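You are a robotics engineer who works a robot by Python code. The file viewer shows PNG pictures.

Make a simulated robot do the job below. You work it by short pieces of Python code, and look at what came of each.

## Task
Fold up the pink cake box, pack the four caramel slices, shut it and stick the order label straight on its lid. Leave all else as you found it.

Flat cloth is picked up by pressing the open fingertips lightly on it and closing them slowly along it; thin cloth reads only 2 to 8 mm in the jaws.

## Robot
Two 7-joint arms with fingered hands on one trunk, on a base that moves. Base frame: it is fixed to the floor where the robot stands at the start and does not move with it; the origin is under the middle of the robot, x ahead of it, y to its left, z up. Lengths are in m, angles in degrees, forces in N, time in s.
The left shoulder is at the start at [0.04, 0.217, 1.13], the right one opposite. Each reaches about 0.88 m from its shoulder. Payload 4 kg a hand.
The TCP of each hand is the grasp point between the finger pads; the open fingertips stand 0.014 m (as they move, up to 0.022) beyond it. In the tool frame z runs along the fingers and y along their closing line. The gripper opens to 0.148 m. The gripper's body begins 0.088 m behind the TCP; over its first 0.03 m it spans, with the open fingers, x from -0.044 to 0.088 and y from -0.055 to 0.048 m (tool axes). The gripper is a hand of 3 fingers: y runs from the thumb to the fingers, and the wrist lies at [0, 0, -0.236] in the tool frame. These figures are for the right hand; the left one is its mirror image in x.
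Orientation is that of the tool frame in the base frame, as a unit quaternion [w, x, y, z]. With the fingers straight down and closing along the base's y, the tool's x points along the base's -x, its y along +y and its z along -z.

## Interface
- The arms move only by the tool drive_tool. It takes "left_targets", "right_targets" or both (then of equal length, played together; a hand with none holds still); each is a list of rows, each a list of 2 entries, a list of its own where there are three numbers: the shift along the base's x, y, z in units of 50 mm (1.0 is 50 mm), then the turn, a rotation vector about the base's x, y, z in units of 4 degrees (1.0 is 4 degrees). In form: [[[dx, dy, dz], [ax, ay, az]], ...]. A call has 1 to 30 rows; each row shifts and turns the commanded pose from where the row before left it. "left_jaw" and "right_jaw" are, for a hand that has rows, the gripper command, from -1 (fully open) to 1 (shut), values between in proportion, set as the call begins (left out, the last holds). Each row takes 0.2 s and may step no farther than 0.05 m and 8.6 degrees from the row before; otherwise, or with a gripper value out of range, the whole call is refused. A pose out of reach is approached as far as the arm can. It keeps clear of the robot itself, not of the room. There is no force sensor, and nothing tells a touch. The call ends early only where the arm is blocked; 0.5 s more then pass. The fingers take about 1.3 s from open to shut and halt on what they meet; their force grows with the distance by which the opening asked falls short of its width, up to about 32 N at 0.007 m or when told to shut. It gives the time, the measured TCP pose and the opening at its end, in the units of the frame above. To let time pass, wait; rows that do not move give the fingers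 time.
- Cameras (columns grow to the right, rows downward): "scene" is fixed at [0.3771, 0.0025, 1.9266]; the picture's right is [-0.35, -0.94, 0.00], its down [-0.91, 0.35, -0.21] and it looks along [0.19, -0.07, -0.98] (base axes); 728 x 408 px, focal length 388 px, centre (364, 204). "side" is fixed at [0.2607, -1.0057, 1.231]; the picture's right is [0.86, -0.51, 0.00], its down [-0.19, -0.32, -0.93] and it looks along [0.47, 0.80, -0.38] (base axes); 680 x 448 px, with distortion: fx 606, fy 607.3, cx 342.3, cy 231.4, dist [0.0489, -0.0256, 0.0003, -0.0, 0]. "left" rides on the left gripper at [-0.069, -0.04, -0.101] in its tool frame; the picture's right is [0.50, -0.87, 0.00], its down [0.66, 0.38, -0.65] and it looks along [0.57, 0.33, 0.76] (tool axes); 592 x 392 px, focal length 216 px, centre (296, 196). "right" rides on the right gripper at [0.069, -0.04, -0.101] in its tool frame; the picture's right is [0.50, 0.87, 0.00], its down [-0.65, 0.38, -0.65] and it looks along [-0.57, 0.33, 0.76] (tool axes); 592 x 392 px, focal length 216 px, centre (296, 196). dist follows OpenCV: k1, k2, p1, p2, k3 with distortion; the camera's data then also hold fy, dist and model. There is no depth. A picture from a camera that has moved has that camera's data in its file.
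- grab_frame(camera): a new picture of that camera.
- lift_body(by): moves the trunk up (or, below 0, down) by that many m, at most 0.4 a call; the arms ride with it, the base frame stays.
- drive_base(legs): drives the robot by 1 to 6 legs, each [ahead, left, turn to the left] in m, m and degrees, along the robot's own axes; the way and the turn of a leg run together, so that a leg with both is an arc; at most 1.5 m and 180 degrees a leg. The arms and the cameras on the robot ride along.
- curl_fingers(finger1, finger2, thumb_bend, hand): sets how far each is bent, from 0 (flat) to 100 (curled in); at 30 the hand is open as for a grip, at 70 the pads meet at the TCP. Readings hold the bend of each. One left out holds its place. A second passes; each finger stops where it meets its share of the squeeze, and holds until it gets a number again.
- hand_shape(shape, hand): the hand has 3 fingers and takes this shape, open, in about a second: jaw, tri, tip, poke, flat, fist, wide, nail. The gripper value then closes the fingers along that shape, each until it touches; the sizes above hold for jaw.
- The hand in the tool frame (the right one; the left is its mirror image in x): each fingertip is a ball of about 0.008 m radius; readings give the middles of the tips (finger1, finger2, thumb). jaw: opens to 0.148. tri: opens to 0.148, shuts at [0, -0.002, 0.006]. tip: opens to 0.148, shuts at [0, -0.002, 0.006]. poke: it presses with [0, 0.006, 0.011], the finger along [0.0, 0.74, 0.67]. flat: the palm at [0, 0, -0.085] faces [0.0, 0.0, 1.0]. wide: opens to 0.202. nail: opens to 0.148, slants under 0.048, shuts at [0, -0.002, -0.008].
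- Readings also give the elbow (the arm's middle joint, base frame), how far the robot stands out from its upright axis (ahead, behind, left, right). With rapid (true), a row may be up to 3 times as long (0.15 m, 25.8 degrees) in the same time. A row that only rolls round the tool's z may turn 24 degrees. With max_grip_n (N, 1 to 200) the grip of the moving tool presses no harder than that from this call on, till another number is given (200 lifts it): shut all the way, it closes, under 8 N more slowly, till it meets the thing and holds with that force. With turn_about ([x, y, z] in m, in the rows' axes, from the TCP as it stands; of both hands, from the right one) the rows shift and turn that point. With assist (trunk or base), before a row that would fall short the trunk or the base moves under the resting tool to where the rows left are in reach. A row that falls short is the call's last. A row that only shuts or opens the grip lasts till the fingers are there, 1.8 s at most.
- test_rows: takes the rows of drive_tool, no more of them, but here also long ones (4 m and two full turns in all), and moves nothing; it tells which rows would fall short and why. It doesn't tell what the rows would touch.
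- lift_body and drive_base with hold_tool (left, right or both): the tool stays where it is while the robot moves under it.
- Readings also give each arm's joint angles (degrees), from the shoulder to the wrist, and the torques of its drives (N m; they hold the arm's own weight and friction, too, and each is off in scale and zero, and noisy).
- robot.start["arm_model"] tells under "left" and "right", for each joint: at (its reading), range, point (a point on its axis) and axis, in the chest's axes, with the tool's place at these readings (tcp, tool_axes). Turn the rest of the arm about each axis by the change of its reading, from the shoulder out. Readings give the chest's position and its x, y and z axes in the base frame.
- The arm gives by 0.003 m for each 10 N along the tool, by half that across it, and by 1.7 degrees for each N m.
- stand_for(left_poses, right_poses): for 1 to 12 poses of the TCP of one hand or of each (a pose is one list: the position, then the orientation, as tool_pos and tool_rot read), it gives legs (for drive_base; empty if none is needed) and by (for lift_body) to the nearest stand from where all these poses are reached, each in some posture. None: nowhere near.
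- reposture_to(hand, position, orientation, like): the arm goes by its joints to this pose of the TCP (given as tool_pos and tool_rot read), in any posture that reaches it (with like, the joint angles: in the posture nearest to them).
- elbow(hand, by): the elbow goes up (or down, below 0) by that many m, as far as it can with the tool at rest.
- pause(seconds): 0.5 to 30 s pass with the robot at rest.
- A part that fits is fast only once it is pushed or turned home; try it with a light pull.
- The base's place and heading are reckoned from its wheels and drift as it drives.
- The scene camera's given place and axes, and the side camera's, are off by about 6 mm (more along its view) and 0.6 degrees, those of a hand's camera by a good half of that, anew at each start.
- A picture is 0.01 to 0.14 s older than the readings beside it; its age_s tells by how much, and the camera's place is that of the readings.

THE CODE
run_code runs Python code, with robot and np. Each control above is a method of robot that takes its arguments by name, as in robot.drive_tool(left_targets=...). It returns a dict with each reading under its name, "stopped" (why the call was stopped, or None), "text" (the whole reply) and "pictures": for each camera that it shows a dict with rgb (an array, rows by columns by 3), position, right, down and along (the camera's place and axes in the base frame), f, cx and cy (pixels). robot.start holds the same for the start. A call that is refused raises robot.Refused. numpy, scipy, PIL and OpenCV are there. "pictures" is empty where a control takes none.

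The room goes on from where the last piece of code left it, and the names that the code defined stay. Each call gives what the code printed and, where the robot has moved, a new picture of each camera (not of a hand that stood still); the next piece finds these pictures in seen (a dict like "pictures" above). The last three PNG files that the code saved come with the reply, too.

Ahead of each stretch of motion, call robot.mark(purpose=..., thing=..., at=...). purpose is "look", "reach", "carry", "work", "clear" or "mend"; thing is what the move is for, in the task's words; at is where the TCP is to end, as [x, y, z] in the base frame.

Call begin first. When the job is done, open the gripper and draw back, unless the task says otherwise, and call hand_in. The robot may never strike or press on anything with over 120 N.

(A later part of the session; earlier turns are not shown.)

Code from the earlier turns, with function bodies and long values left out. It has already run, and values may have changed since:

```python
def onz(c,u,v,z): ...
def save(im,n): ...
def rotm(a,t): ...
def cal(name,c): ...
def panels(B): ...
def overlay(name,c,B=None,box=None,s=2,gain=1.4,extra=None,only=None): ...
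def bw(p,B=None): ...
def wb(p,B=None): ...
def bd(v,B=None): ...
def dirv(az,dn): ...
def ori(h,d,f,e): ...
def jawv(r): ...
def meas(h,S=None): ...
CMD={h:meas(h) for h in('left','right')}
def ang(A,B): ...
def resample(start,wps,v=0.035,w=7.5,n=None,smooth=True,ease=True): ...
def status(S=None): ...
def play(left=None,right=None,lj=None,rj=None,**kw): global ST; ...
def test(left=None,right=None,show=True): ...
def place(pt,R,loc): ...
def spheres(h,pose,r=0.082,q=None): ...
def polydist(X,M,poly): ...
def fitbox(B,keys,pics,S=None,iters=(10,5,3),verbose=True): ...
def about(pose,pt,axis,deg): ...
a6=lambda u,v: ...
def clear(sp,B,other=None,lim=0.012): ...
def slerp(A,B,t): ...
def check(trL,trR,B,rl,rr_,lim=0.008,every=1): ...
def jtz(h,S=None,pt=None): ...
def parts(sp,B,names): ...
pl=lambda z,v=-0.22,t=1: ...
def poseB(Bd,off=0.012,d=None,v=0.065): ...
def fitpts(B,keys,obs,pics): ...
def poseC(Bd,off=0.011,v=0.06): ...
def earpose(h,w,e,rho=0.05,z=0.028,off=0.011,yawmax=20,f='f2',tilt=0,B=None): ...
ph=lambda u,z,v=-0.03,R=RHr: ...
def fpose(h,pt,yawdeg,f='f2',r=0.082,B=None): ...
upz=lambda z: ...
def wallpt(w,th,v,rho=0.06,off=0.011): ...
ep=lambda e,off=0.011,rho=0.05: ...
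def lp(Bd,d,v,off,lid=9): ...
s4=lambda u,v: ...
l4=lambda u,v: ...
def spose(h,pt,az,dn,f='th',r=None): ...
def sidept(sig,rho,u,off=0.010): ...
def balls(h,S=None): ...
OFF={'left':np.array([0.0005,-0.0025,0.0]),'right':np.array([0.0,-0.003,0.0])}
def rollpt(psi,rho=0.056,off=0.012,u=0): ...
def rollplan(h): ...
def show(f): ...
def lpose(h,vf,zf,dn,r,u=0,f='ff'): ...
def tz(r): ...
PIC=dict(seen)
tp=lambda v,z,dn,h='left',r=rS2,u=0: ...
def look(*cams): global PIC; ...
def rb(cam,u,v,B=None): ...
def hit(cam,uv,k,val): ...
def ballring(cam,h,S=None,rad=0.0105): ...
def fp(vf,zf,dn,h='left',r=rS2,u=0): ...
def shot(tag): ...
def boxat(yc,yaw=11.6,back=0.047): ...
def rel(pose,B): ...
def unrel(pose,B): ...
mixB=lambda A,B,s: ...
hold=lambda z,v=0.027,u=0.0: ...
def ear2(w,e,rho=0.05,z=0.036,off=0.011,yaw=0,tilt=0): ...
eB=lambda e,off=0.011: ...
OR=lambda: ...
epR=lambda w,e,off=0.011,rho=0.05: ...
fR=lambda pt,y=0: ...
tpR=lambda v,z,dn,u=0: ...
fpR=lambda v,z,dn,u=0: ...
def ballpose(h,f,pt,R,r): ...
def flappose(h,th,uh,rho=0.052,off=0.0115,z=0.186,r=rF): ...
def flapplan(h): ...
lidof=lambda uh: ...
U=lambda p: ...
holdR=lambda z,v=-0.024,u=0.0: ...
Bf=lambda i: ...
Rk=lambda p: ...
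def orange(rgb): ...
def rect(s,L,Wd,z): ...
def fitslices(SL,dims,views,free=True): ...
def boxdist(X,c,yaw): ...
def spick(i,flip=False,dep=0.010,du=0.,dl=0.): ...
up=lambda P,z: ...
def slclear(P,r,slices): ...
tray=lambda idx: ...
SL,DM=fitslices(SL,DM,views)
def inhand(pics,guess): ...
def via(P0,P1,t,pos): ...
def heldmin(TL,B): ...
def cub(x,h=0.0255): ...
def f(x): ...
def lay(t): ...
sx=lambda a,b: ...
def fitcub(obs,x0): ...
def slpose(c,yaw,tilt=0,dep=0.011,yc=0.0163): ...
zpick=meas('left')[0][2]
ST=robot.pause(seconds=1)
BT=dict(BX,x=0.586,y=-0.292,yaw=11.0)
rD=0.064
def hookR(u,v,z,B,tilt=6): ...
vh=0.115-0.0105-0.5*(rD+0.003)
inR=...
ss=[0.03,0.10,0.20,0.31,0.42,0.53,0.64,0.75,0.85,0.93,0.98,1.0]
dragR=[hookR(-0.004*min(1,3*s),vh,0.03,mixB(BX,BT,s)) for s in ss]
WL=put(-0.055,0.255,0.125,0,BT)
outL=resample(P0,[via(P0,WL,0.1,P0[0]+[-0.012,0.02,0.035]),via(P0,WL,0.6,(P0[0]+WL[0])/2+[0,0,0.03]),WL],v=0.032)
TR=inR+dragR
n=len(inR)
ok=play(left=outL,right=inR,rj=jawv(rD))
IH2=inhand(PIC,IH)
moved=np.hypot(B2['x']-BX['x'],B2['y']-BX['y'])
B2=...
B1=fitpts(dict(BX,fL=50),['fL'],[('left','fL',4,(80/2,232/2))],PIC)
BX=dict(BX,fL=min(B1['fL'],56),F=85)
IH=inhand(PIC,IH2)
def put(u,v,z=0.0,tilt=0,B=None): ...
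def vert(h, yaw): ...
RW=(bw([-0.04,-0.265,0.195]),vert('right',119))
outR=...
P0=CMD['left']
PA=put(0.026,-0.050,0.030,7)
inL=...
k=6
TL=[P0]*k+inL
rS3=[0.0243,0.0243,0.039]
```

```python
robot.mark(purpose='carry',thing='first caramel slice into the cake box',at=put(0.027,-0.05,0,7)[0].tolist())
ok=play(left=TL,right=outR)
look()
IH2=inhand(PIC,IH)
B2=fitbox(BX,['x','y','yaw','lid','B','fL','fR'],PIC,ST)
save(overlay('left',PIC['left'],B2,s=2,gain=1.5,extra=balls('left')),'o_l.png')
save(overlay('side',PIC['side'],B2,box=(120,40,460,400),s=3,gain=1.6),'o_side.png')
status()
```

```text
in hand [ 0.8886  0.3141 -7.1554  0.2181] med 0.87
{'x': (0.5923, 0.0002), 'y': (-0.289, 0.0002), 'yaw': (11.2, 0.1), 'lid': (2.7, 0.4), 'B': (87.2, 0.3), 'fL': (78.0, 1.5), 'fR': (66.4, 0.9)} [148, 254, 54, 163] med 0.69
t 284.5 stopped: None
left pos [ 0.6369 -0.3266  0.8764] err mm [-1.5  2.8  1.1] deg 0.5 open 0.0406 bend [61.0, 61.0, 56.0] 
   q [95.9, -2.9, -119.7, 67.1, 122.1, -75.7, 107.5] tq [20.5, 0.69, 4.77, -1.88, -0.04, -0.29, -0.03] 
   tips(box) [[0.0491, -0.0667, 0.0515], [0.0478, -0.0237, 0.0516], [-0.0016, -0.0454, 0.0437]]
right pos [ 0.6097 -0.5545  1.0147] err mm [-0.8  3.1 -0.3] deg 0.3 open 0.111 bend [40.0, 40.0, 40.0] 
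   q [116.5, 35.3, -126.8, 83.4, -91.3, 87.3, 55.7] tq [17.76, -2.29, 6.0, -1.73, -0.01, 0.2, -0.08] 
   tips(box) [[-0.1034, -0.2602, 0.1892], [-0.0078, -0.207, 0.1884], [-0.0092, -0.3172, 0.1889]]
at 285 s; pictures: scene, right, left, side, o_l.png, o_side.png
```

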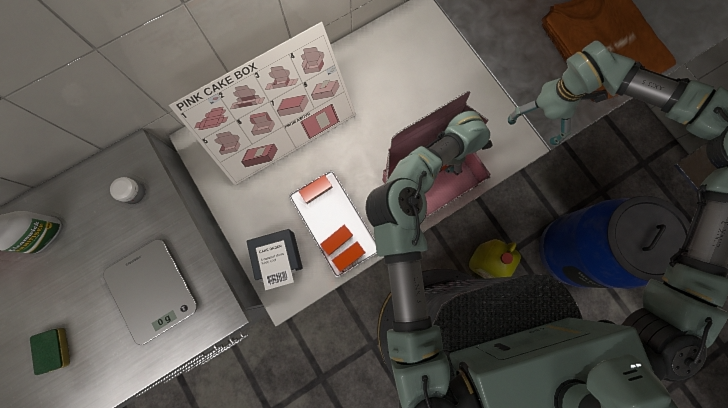

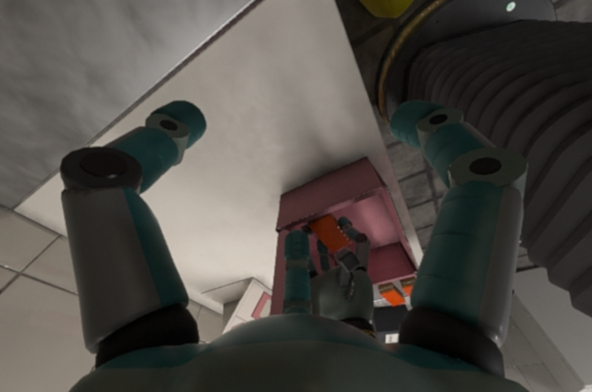

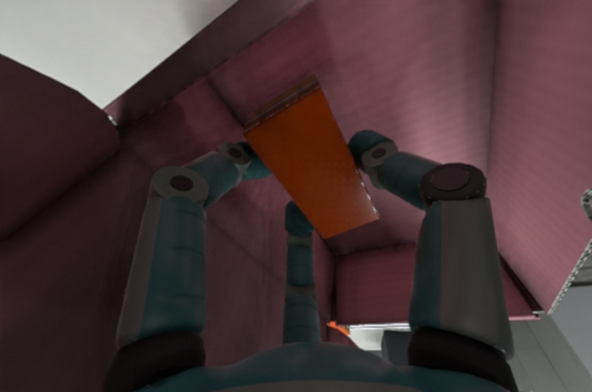

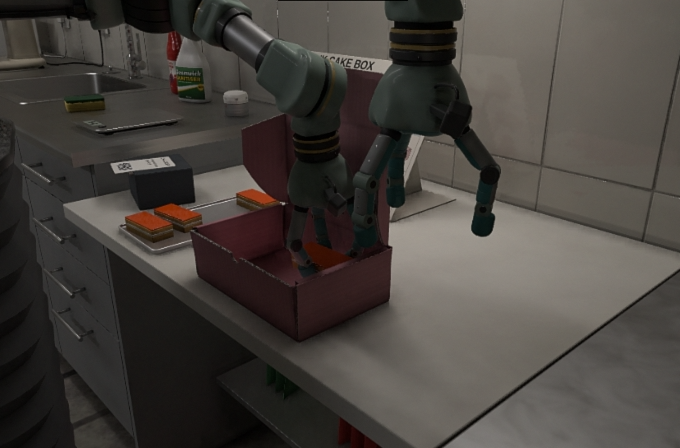

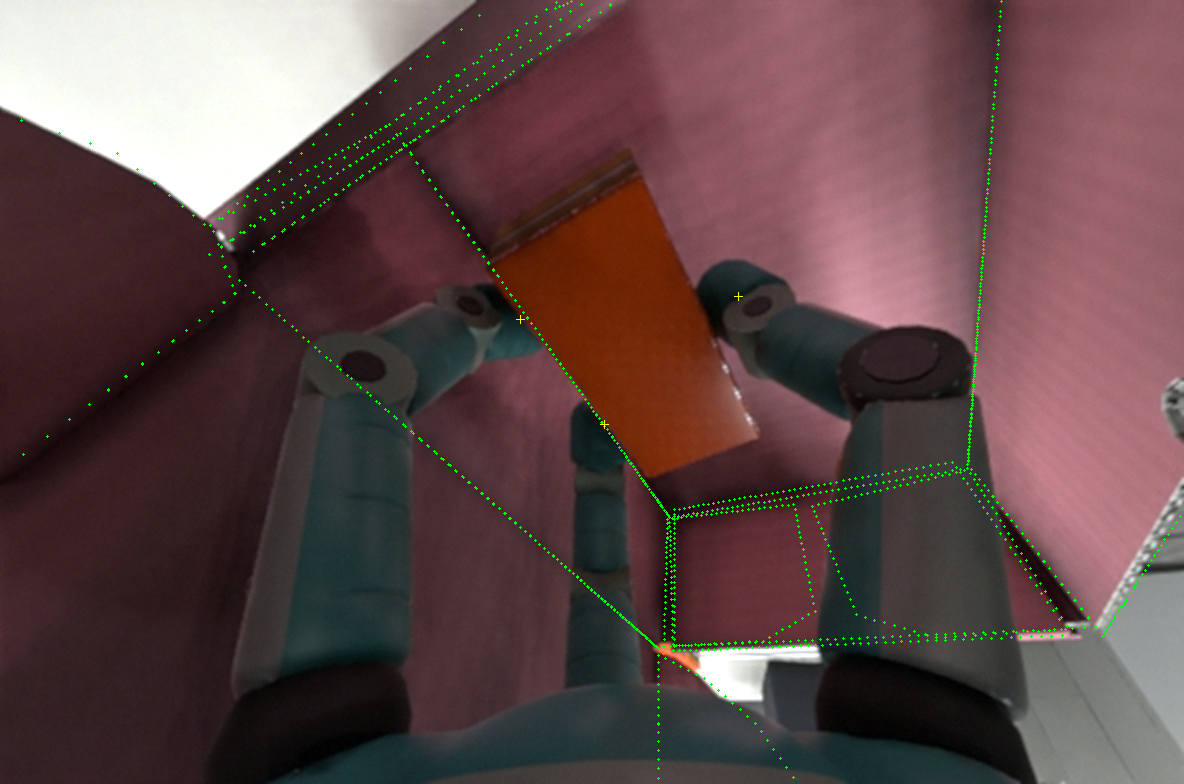

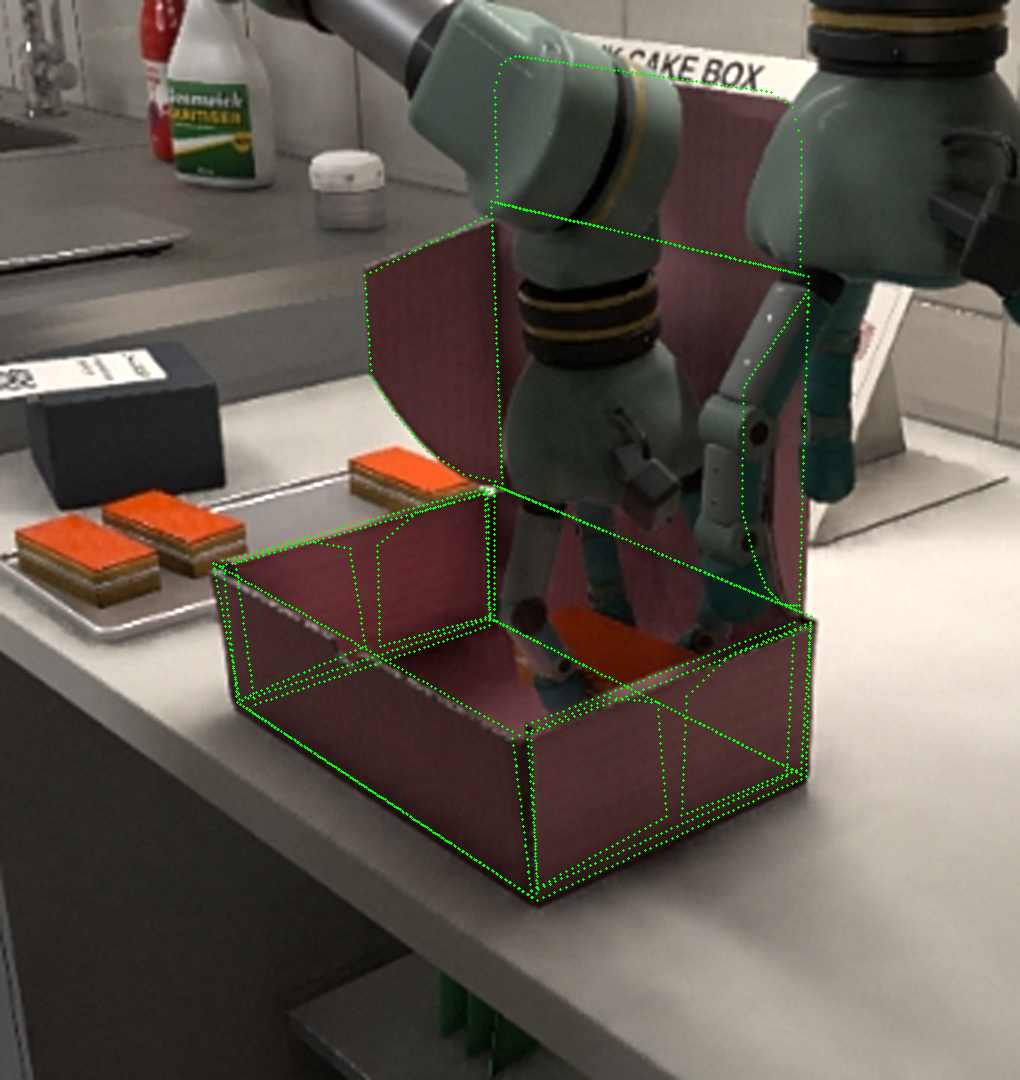

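```python
BX=dict(B2,fL=54,fR=61)
rT=0.0475;rS3o=[0.0243,0.0243,rT]
TH=np.array([0,-(rT+0.003),0.007]);DL=rT+0.003+0.0137
def ladder(P,v,tilts=(12,18,24,30,35,38),uf1=0.0705,zt=0.0140):
    th=wb(P[0]+P[1]@TH);uf0=wb(P[0]+P[1]@np.array([0,0.0137,0.007]))[0];out=[]
    l=bd([0,1,0]);R0=vert('left',0)
    for k,t in enumerate(tilts):
        uf=uf0+(uf1-uf0)*min(1,max(0,(t-10)/22))
        out.append(place(bw([uf-DL*np.cos(np.radians(t)),th[1],zt]),rotm(l,-np.radians(t))@R0,TH))
    return out
PD=put(0.027,-0.050,-0.0005,7);print(wb(PD[0]+PD[1]@TH))
LD=ladder(PD,-0.05)
def slpush(P): 
    u=max(0.027,wb(P[0]+P[1]@TH)[0]+0.009+0.0192);return u
for P in [PD]+LD: print(round(slpush(P),4),clear(spheres('left',P,rS3o),BX,None,0.010),slclear(P,rS3o,[(bw([slpush(P),-0.05,0]),BX['yaw'])]))
sp=spheres('left',LD[2],rS3o);Xf=np.array([s[1] for s in sp if s[0][0]=='f']);print([(round(float((boxdist(np.array([s[1] for s in spheres('left',P,rS3o) if s[0][0]=='f']),bw([slpush(P),-0.05,0]),BX['yaw'])-0.0105).min())*1000,1)) for P in [PD]+LD])
```

```text
[-0.0115 -0.0491  0.0117]
0.027 {'base': 'th2 1', 'iR': 'f10 8', 'table': 'th2 3'} ['f22 -5.8']
0.027 {'base': 'th2 3', 'iR': 'f10 7', 'table': 'th2 6'} ['f12 -3.6']
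0.027 {'base': 'th2 3', 'iR': 'f10 8', 'table': 'th2 6'} ['th2 -2.3']
0.0334 {'base': 'th2 4', 'B': 'f22 7', 'table': 'th2 6'} ['th2 -3.3']
0.0414 {'base': 'th2 4', 'B': 'f22 2', 'table': 'th2 6'} ['th2 -3.2']
0.0461 {'base': 'th2 4', 'B': 'f12 1', 'lid': 'f11 10', 'table': 'th2 6'} ['th2 -3.2']
0.0481 {'base': 'th2 4', 'B': 'f22 1', 'lid': 'f11 9', 'table': 'th2 7'} ['th2 -3.2']
[-5.8, -3.6, 3.6, 6.9, 10.7, 14.4, 16.8]
at 285 s; pictures: none, as the robot has not moved
```

```python
err=np.array([-0.002,0.002,0.0003]);cor=lambda P:(P[0]-err,P[1])
play(left=[cor(put(0.0265,-0.05,z,7)) for z in(0.018,0.007,0.001,-0.0005)])
print((meas('left')[0]-PD[0]).round(4),ST['left_bend'])
ST=robot.curl_fingers(thumb_bend=49,hand='left');print(ST['left_bend'],ST['left_fingertips'])
look('left');A=PIC['left']
rT=-ST['left_fingertips'][2][1];TH=np.array([0,-(rT+0.003),0.007]);DL=rT+0.003+0.0137
LD=ladder(PD,-0.05,uf1=0.069)
robot.mark(purpose='work',thing='first caramel slice (slide it to the back wall)',at=LD[-1][0].tolist())
play(left=[cor(P) for P in LD])
look()
B2=fitbox(BX,['x','y','yaw'],PIC,ST)
save(np.vstack([overlay('left',c,None,box=(100,20,500,300),s=2,gain=1.8) for c in(A,PIC['left'])]),'a.png')
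save(overlay('side',PIC['side'],B2,box=(120,40,460,400),s=3,gain=1.8),'o_side.png')
status()
```

```text
[ 0.0001 -0.0008  0.0021] [61.0, 61.0, 56.0]
[61.0, 61.0, 49.0] [[-0.021, 0.0135, 0.0062], [0.0206, 0.013, 0.0048], [0.0004, -0.0473, 0.0065]]
{'x': (0.5924, 0.0002), 'y': (-0.2876, 0.0003), 'yaw': (11.8, 0.1)} [132, 255, 52, 166] med 0.74
t 288.6 stopped: None
left pos [ 0.6547 -0.3264  0.8719] err mm [-2.   2.3  1.7] deg 0.3 open 0.0483 bend [61.0, 61.0, 49.0] 
   q [95.0, -6.3, -124.9, 84.6, 83.9, -83.0, 145.3] tq [18.52, -0.05, 4.74, -0.56, -0.34, -0.68, 0.01] 
   tips(box) [[0.0684, -0.0698, 0.0553], [0.0672, -0.0282, 0.056], [0.0205, -0.0484, 0.0178]]
right pos [ 0.6097 -0.5543  1.0145] err mm [-0.8  3.3 -0.5] deg 0.3 open 0.111 bend [40.0, 40.0, 40.0] 
   q [117.0, 34.9, -128.1, 83.4, -90.1, 86.2, 55.8] tq [17.72, -1.68, 5.79, -1.65, -0.12, 0.11, -0.09] 
   tips(box) [[-0.0976, -0.2636, 0.189], [-0.0032, -0.2081, 0.1882], [-0.0021, -0.3183, 0.1887]]
at 289 s; pictures: scene, left, side, a.png, o_side.png
```

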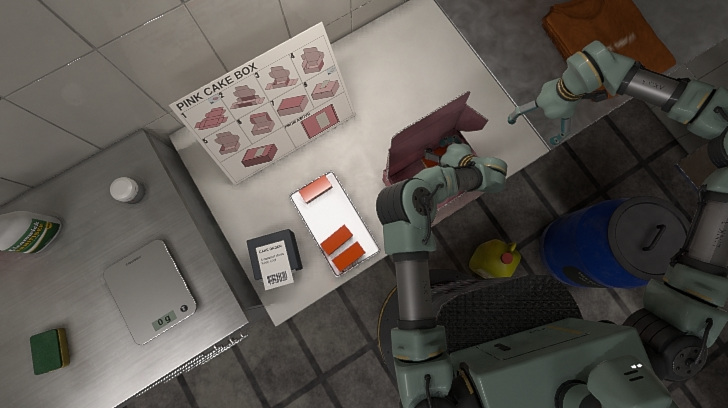

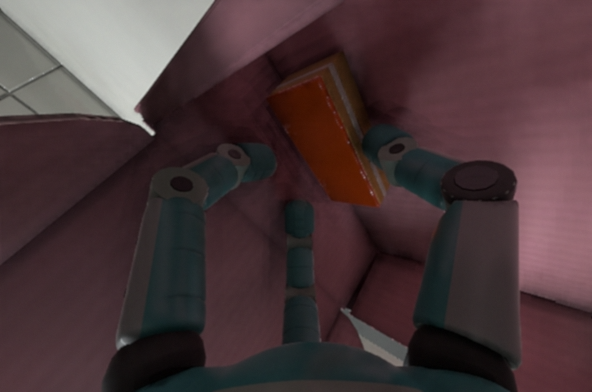

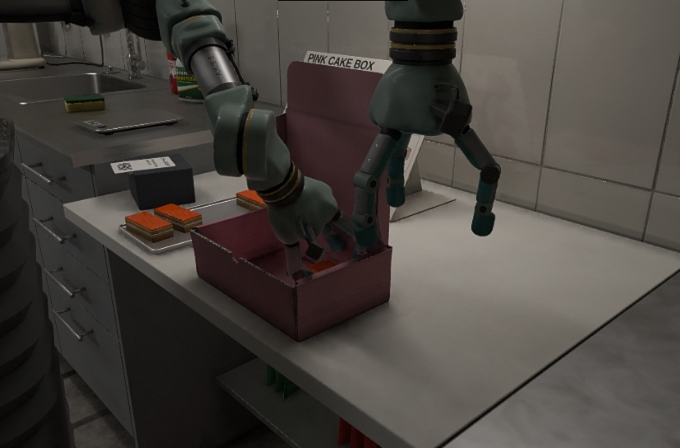

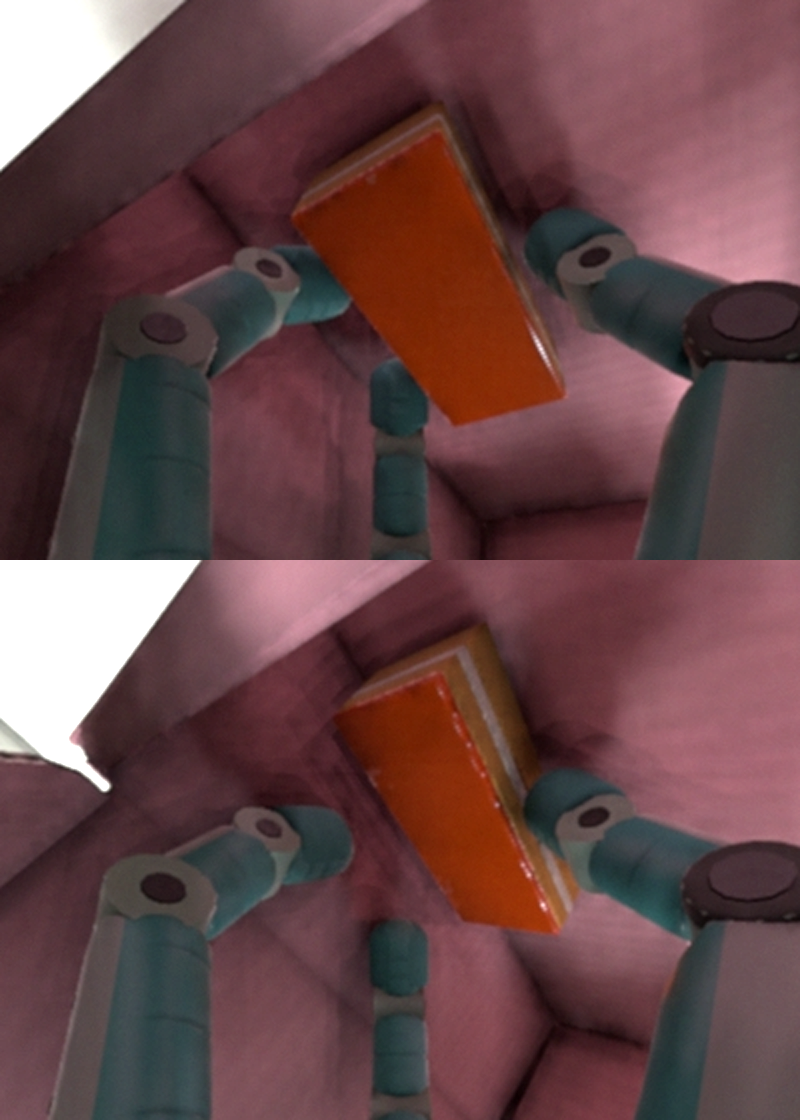

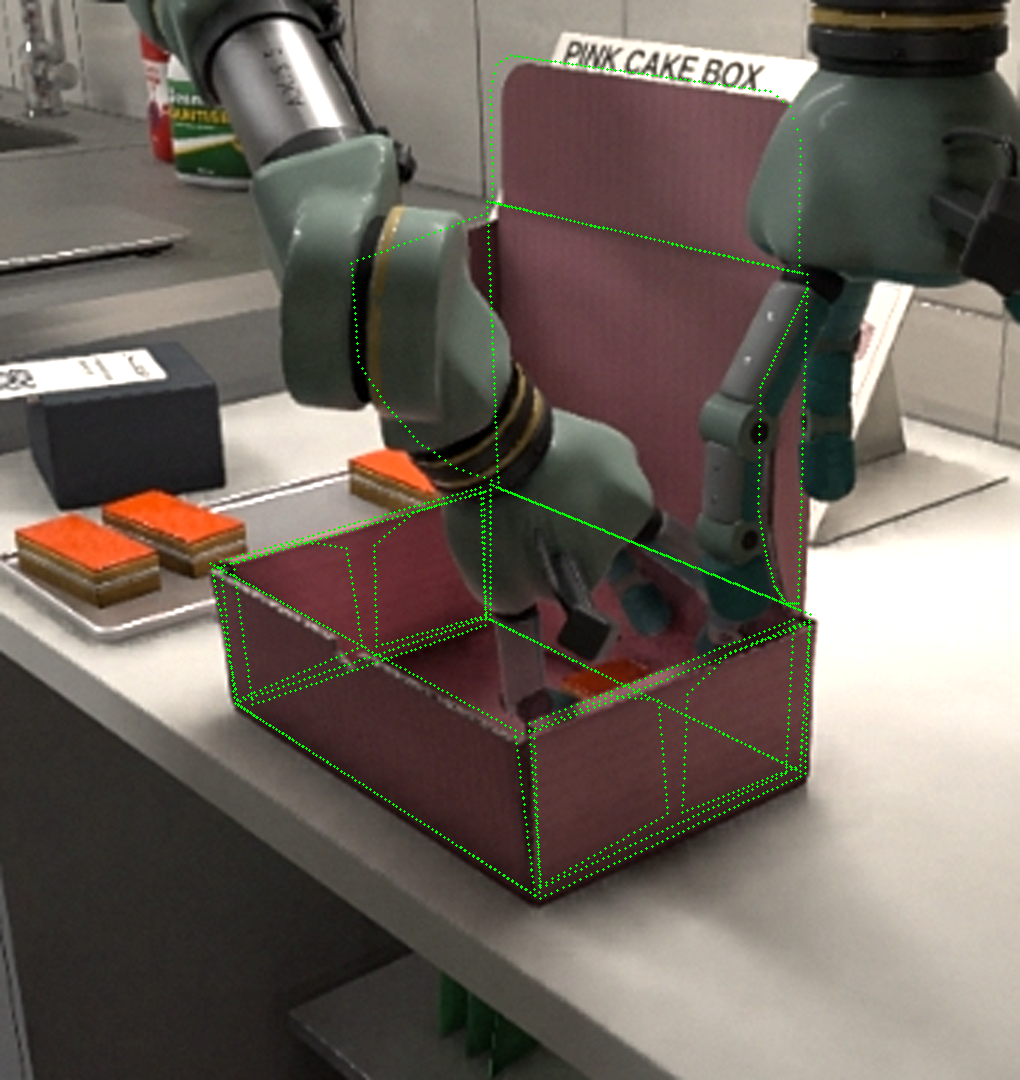

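```python
cl=cal('left',PIC['left'])
c4=wb(np.array([onz(cl,u,v,0.8445) for u,v in((268.5,97.5),(321.5,76.5),(379,207),(331,200.5))]));print(c4.round(4),c4.mean(0))
BX=dict(BX,x=(BX['x']+B2['x'])/2,y=(BX['y']+B2['y'])/2,yaw=(BX['yaw']+B2['yaw'])/2)
def spick(i,dep=0.011,clr=0.003,du=0.,dl=0.):
    yaw=SL[i][2];n=np.array([np.cos(np.radians(yaw)),np.sin(np.radians(yaw)),0]);l=np.array([-n[1],n[0],0])
    return slpose(np.array([SL[i][0],SL[i][1],0.8205])+n*du+l*dl,yaw,0,dep,0.0136+clr)
def hpose(u,v,z,tilt,yaw=0): return (bw([u,v,z]),rotm(bd([0,1,0]),-np.radians(tilt))@vert('left',yaw))
def outpath(G,v0):
    P0=CMD['left'];q=wb(P0[0])
    w=[(P0[0]+bd([-0.012,0,0.022]),slerp(P0[1],hpose(0,0,0,25)[1],0.4)),hpose(q[0]-0.045,v0+0.005,0.118,20),hpose(-0.035,max(v0+0.03,0.05),0.135,10),hpose(-0.055,0.15,0.135,3),hpose(-0.035,0.225,0.125,0)]
    return w+[(G[0]+[-0.03,-0.012,0.075],G[1]),up(G,0.032)]
G=spick(3,dep=0.009)
TL=resample(CMD['left'],outpath(G,-0.05),v=0.036)
check(TL,None,BX,rS3o,rD,lim=0.012);print(G[0],slclear(G,rS3o,tray([3])))
```

```text
[[ 0.0667 -0.0949  0.0245]
 [ 0.0285 -0.0952  0.0245]
 [ 0.0293 -0.0066  0.0245]
 [ 0.0691 -0.006   0.0245]] [ 0.0484 -0.0507  0.0245]
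17 L {'tray': 'f12 24'} R {}
18 L {'tray': 'f12 8'} R {}
N 19 ik 0.0001 0.0002 [  90.   38. -110.   64.  124.  -86.   67.] [ 116.   34. -128.   82.  -90.   86.   55.]
[0.7001 0.0437 0.843 ] ['f12 -0.4']
at 289 s; pictures: none, as the robot has not moved
```

```python
robot.mark(purpose='reach',thing='second caramel slice',at=G[0].tolist())
play(left=TL)
look()
S4,_=fitslices([SL[3]],DM,[('left',PIC['left']),('side',PIC['side'])],free=False);print(SL[3])
save(overlay('left',PIC['left'],None,box=(150,20,470,300),s=3,gain=1.2,extra=np.r_[rect(S4[0],*DM),balls('left')]),'a.png')
status()
```

```text
[[ 0.6841  0.0401 13.1668]] [0.088  0.0388 0.8449] [30, 27] 0.29
[ 0.6839  0.04   12.821 ]
t 293.6 stopped: None
left pos [0.7003 0.0471 0.8769] err mm [0.2 3.4 1.9] deg 0.4 open 0.0483 bend [61.0, 61.0, 49.0] 
   q [90.8, 39.0, -109.9, 65.5, 124.1, -86.0, 68.0] tq [18.72, -0.5, 5.28, -0.67, 0.23, -0.26, -0.08] 
   tips(box) [[0.1866, 0.2864, 0.0508], [0.1851, 0.328, 0.0519], [0.1253, 0.3063, 0.0506]]
right pos [ 0.6094 -0.5525  1.015 ] err mm [-1.1  5.1  0. ] deg 0.5 open 0.111 bend [40.0, 40.0, 40.0] 
   q [117.1, 35.0, -128.1, 83.3, -90.0, 86.4, 55.6] tq [17.77, -2.21, 5.73, -1.23, -0.12, 0.11, -0.04] 
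   tips(box) [[-0.0993, -0.2619, 0.1896], [-0.0046, -0.2069, 0.1886], [-0.0041, -0.3171, 0.1893]]
at 294 s; pictures: scene, left, side, a.png
```

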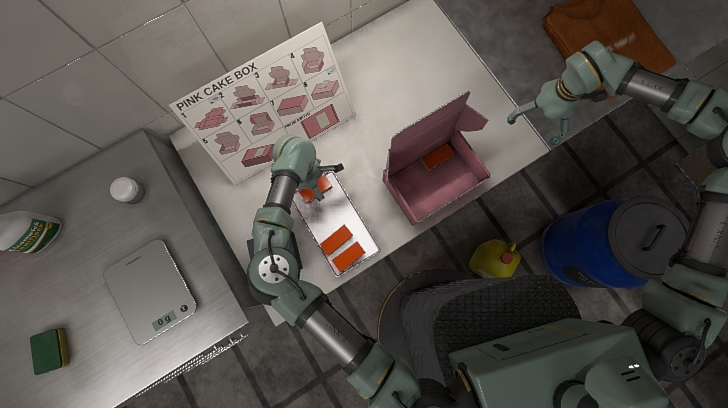

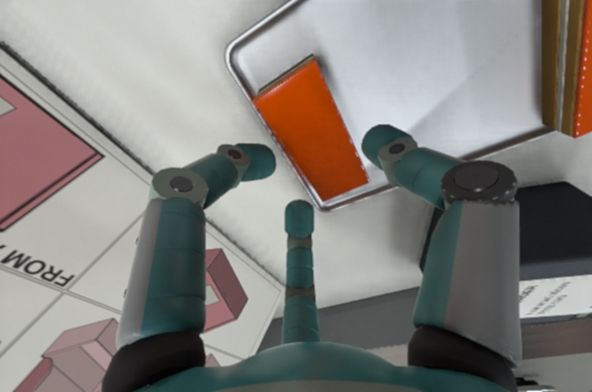

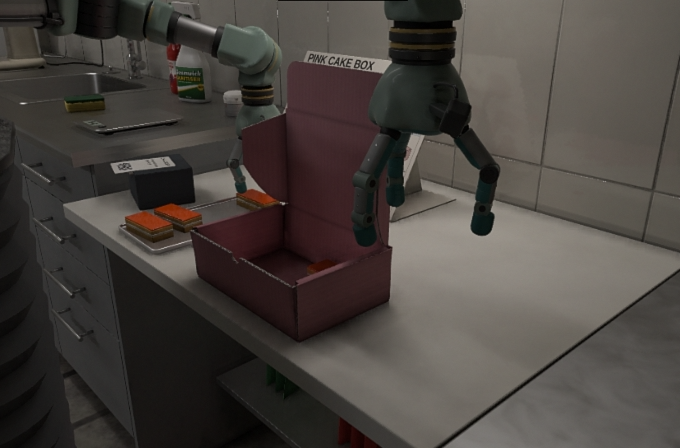

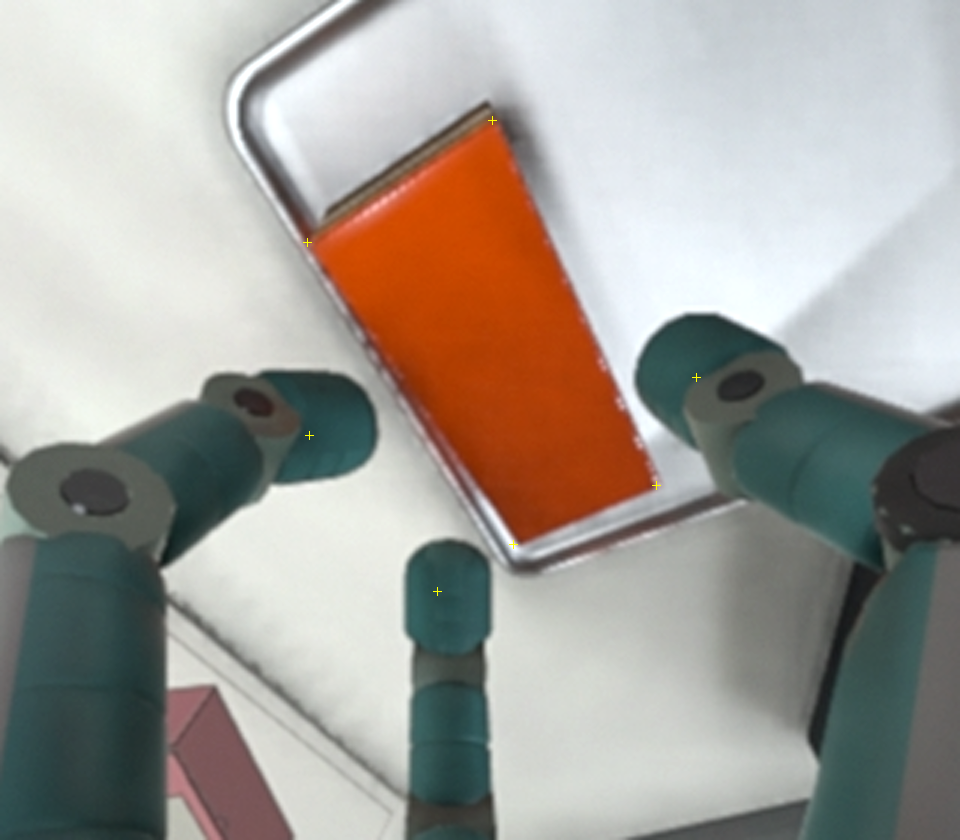

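```python
SL[3]=S4[0]
def tiltmid(P,t):
    m=P[0]+P[1]@np.array([0,-0.0136,0.007]);return about(P,m,P[1][:,0],-t)
G=tiltmid(spick(3,dep=0.0095,clr=0.0035),5)
print((G[0]+G[1]@np.array([0,0.0137,0.007])),G[0]+G[1]@TH)
err=meas('left')[0]-CMD['left'][0];err=err*[1,0.75,0.3]+[-0.0005,0,0];cor=lambda P:(P[0]-err,P[1])
play(left=[(cor(up(G,0.019))[0],slerp(CMD['left'][1],G[1],0.6)),cor(up(G,0.007)),cor(G)])
print('at',(meas('left')[0]-G[0]).round(4),ST['left_bend'])
ST=robot.curl_fingers(thumb_bend=64,hand='left');print(ST['left_bend'],ST['left_fingertips'])
look('left','side');A=PIC['left']
def grasped(i):
    global GR
    S_,_=fitslices([SL[i]],DM,[('left',PIC['left'])],free=False);p,R=meas('left');y=np.radians(S_[0][2])
    GR=(R.T@(np.array([S_[0][0],S_[0][1],DM[2]-0.0245])-p),R.T@rotm([0,0,1],y));print('in hand',GR[0].round(4));return S_[0]
s_=grasped(3)
Gc=CMD['left']
robot.mark(purpose='carry',thing='second caramel slice into the cake box',at=bw([0.04,0.05,0.02]).tolist())
play(left=[up(Gc,0.008),up(Gc,0.022),up(Gc,0.035)])
look('left','side');print(ST['left_bend'])
save(np.hstack([overlay('left',c,None,box=(200,50,420,270),s=3,gain=1.3,extra=e) for c,e in((A,rect(s_,*DM)),(PIC['left'],None))]),'a.png')
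```

```text
[0.714  0.0471 0.8379] [0.6519 0.0326 0.8323]
at [-0.0013 -0.0005 -0.0008] [61.0, 61.0, 49.0]
[60.0, 60.0, 58.0] [[-0.0221, 0.0141, 0.0077], [0.0217, 0.0136, 0.0067], [0.0001, -0.0382, 0.0081]]
[[ 0.6864  0.0422 13.1702]] [0.088  0.0388 0.8449] [31] 0.33
in hand [ 0.0025 -0.0136  0.024 ]
[60.0, 61.0, 58.0]
at 297 s; pictures: scene, left, side, a.png
```

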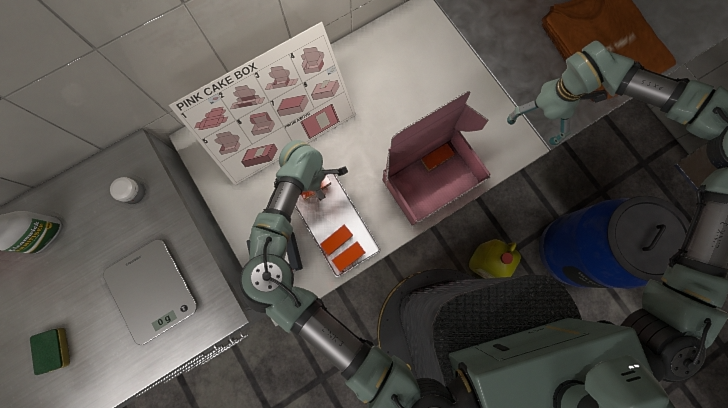

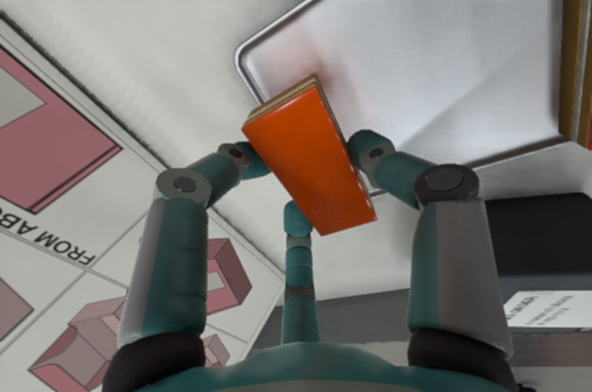

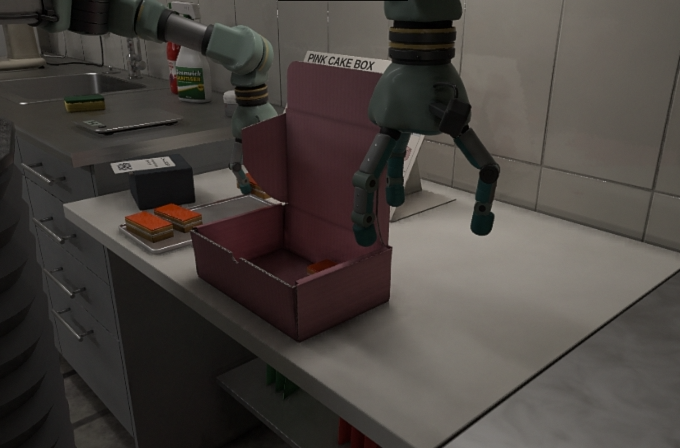

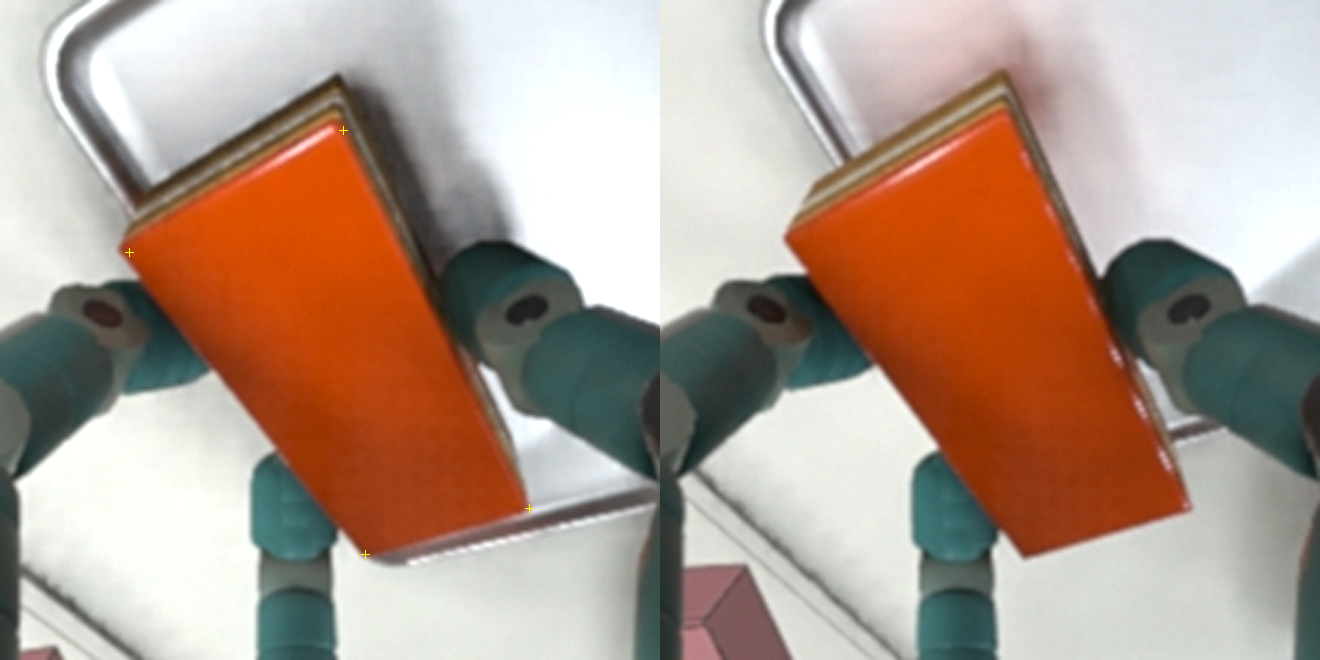

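```python
def put(u,v,z=0.0,tilt=0,B=None):
    "TCP pose with the held slice's bottom centre at box (u,v,z); tilt = the slice's own lean"
    B=B or BX;Rw=rotm([0,0,1],np.radians(B['yaw']));R=Rw@GR[1].T;c=bw([u,v,z],B);P=place(c,R,GR[0])
    return about(P,c-np.sign(tilt)*Rw[:,0]*0.0194,Rw[:,1],-tilt) if tilt else P
def heldmin(TL,B):
    q=np.array([[a*0.0194,b*0.044,c*0.0245] for a in(-1,1) for b in(-1,0,1) for c in(0,1)])@GR[1].T+GR[0];out=[]
    for p,R in TL:
        X=q@R.T+p;d={n:polydist(X,M,poly).min() for n,(qq,M,poly) in panels(B).items()};k=min(d,key=d.get);out.append('%s %.0f'%(k,d[k]*1000))
    print(out)
GR=(GR[0]+[-0.0015,0,0],GR[1])
P0=CMD['left'];PA=put(0.026,0.049,0.030,2)
TL=resample(P0,[(P0[0]+[-0.04,-0.015,0.045],P0[1]),put(-0.03,0.24,0.118),put(-0.068,0.15,0.125),put(-0.052,0.075,0.122,1),put(-0.005,0.05,0.10,2),put(0.022,0.049,0.065,2),PA],v=0.033)
check(TL,None,BX,rS3,rD,lim=0.014);heldmin(TL,BX)
play(left=TL)
look()
B2=fitbox(BX,['x','y','yaw'],PIC,ST)
save(overlay('left',PIC['left'],B2,s=2,gain=1.5,extra=balls('left')),'o_l.png')
status()
```

```text
0 L {'tray': 'th2 23'} R {}
17 L {'lid': 'f20 13'} R {}
N 18 ik 0.0 0.0002 [  93.   14. -113.   86.  111.  -81.  112.] [ 116.   34. -128.   82.  -90.   86.   55.]
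['oL 138', 'fL 127', 'fL 108', 'fL 88', 'fL 73', 'fL 61', 'fL 50', 'fL 48', 'oL 52', 'F 45', 'F 45', 'F 44', 'oL 42', 'iL 33', 'iL 25', 'iL 21', 'iL 21', 'iL 21']
{'x': (0.5919, 0.0002), 'y': (-0.2881, 0.0002), 'yaw': (11.8, 0.1)} [248, 239, 39, 160] med 0.64
t 301.4 stopped: None
left pos [ 0.617  -0.2325  0.8774] err mm [-1.7  1.3  1.3] deg 0.4 open 0.0407 bend [60.0, 61.0, 58.0] 
   q [94.7, 14.7, -113.5, 88.0, 111.2, -79.7, 112.9] tq [19.98, 0.41, 5.84, 0.5, 0.02, -0.12, 0.04] 
   tips(box) [[0.0491, 0.0277, 0.0513], [0.0493, 0.0697, 0.0528], [-0.0018, 0.0499, 0.0451]]
right pos [ 0.6099 -0.5532  1.0157] err mm [-0.6  4.4  0.7] deg 0.3 open 0.111 bend [40.0, 40.0, 40.0] 
   q [117.1, 35.0, -128.1, 83.4, -90.0, 86.4, 55.6] tq [18.04, -2.37, 5.38, -1.6, -0.07, 0.06, -0.09] 
   tips(box) [[-0.0989, -0.2627, 0.1902], [-0.0042, -0.2077, 0.1894], [-0.0037, -0.3179, 0.1899]]
at 301 s; pictures: scene, left, side, o_l.png
```

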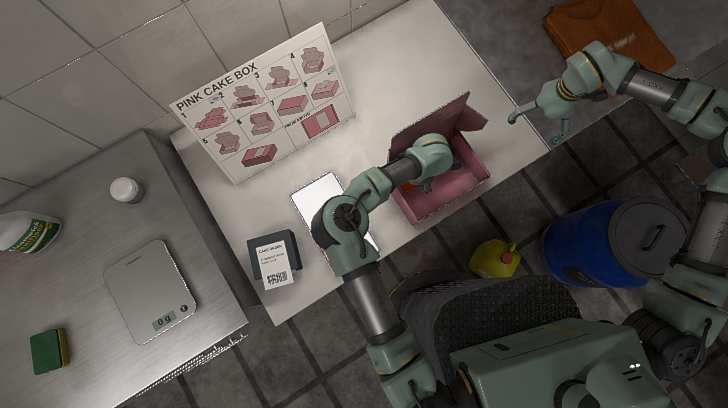

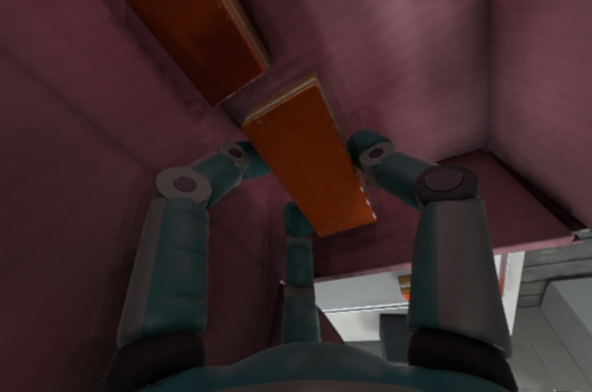

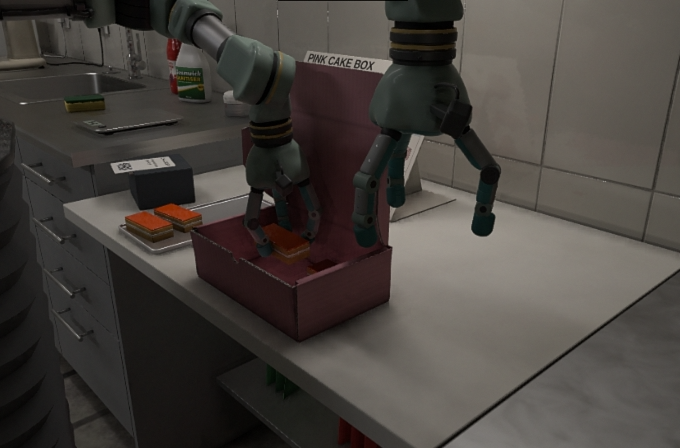

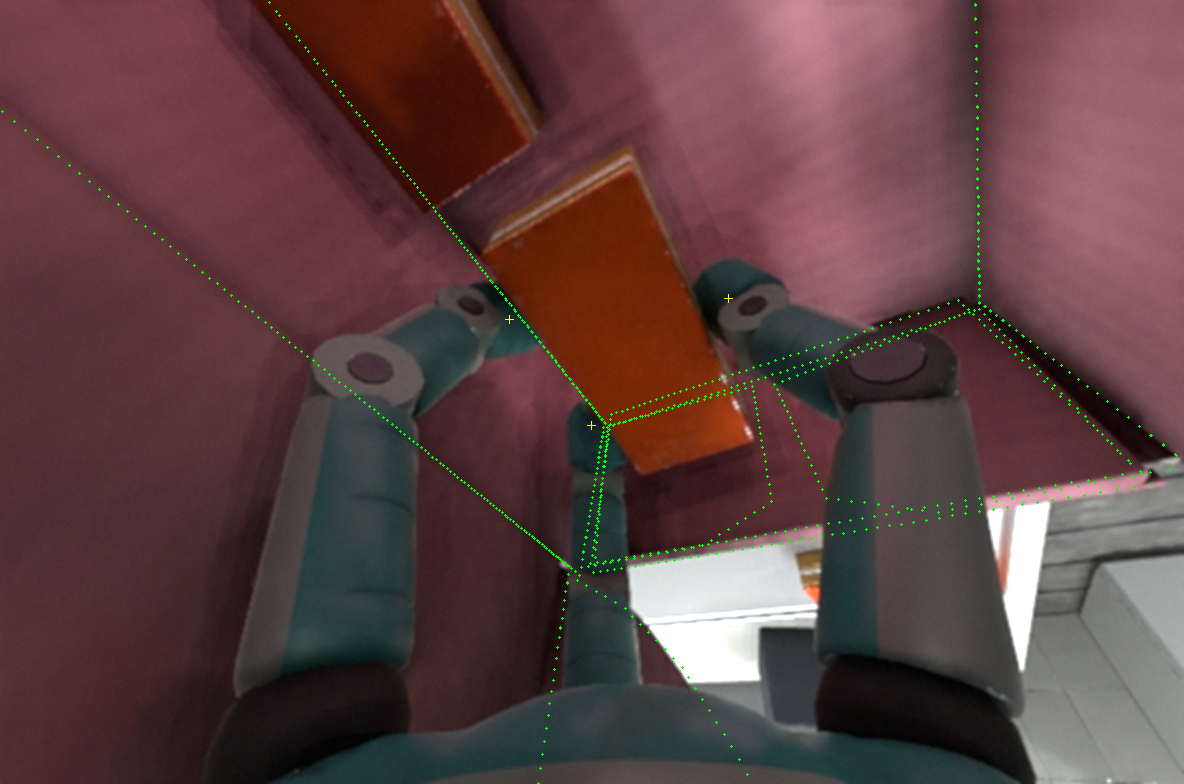

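```python
BX=dict(B2)
err=np.array([-0.002,0.001,0.001]);cor=lambda P:(P[0]-err,P[1])
PD=put(0.027,0.050,-0.0005,2)
play(left=[cor(put(0.0265,0.05,z,2)) for z in(0.018,0.007,0.001,-0.0005)])
print((meas('left')[0]-PD[0]).round(4),ST['left_bend'])
ST=robot.curl_fingers(thumb_bend=49,hand='left');print(ST['left_bend'],ST['left_fingertips'])
LD=ladder(PD,0.05,uf1=0.0695,zt=0.013)
robot.mark(purpose='work',thing='second caramel slice (slide it to the back wall)',at=LD[-1][0].tolist())
play(left=[cor(P) for P in LD])
look()
B2=fitbox(BX,['x','y','yaw'],PIC,ST)
def orange(rgb):
    a=rgb.astype(float);r,g,b=a[...,0],a[...,1],a[...,2]
    return (r>55)&(g<0.47*r)&(b<0.42*g+0.10*r)&(g>0.12*r)
g0=[list(bw([0.0484,-0.0507,0])[:2])+[BX['yaw']],list(bw([0.0484,0.05,0])[:2])+[BX['yaw']]]
SB,_=fitslices(g0,[0.088,0.0385,0.8447],[('left',PIC['left']),('scene',PIC['scene'])],free=False);print([wb(np.r_[s[:2],0.82]).round(4) for s in SB])
save(overlay('left',PIC['left'],None,s=2,gain=1.8,extra=np.concatenate([rect(s,0.088,0.0385,0.8447) for s in SB])),'a.png')
```

```text
[-0.001   0.0018  0.    ] [60.0, 61.0, 58.0]
[61.0, 61.0, 48.0] [[-0.0216, 0.0126, 0.0058], [0.0221, 0.0128, 0.0046], [0.0003, -0.0495, 0.0061]]
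{'x': (0.5922, 0.0002), 'y': (-0.2875, 0.0003), 'yaw': (11.4, 0.1)} [190, 253, 26, 163] med 0.89
[[ 0.6502 -0.3273 12.4091]
 [ 0.6293 -0.2298 13.4424]] [0.088  0.0385 0.8447] [28, 2] 0.17
[array([ 0.0491, -0.0503,  0.    ]), array([0.0486, 0.0494, 0.    ])]
at 305 s; pictures: scene, left, side, a.png
```

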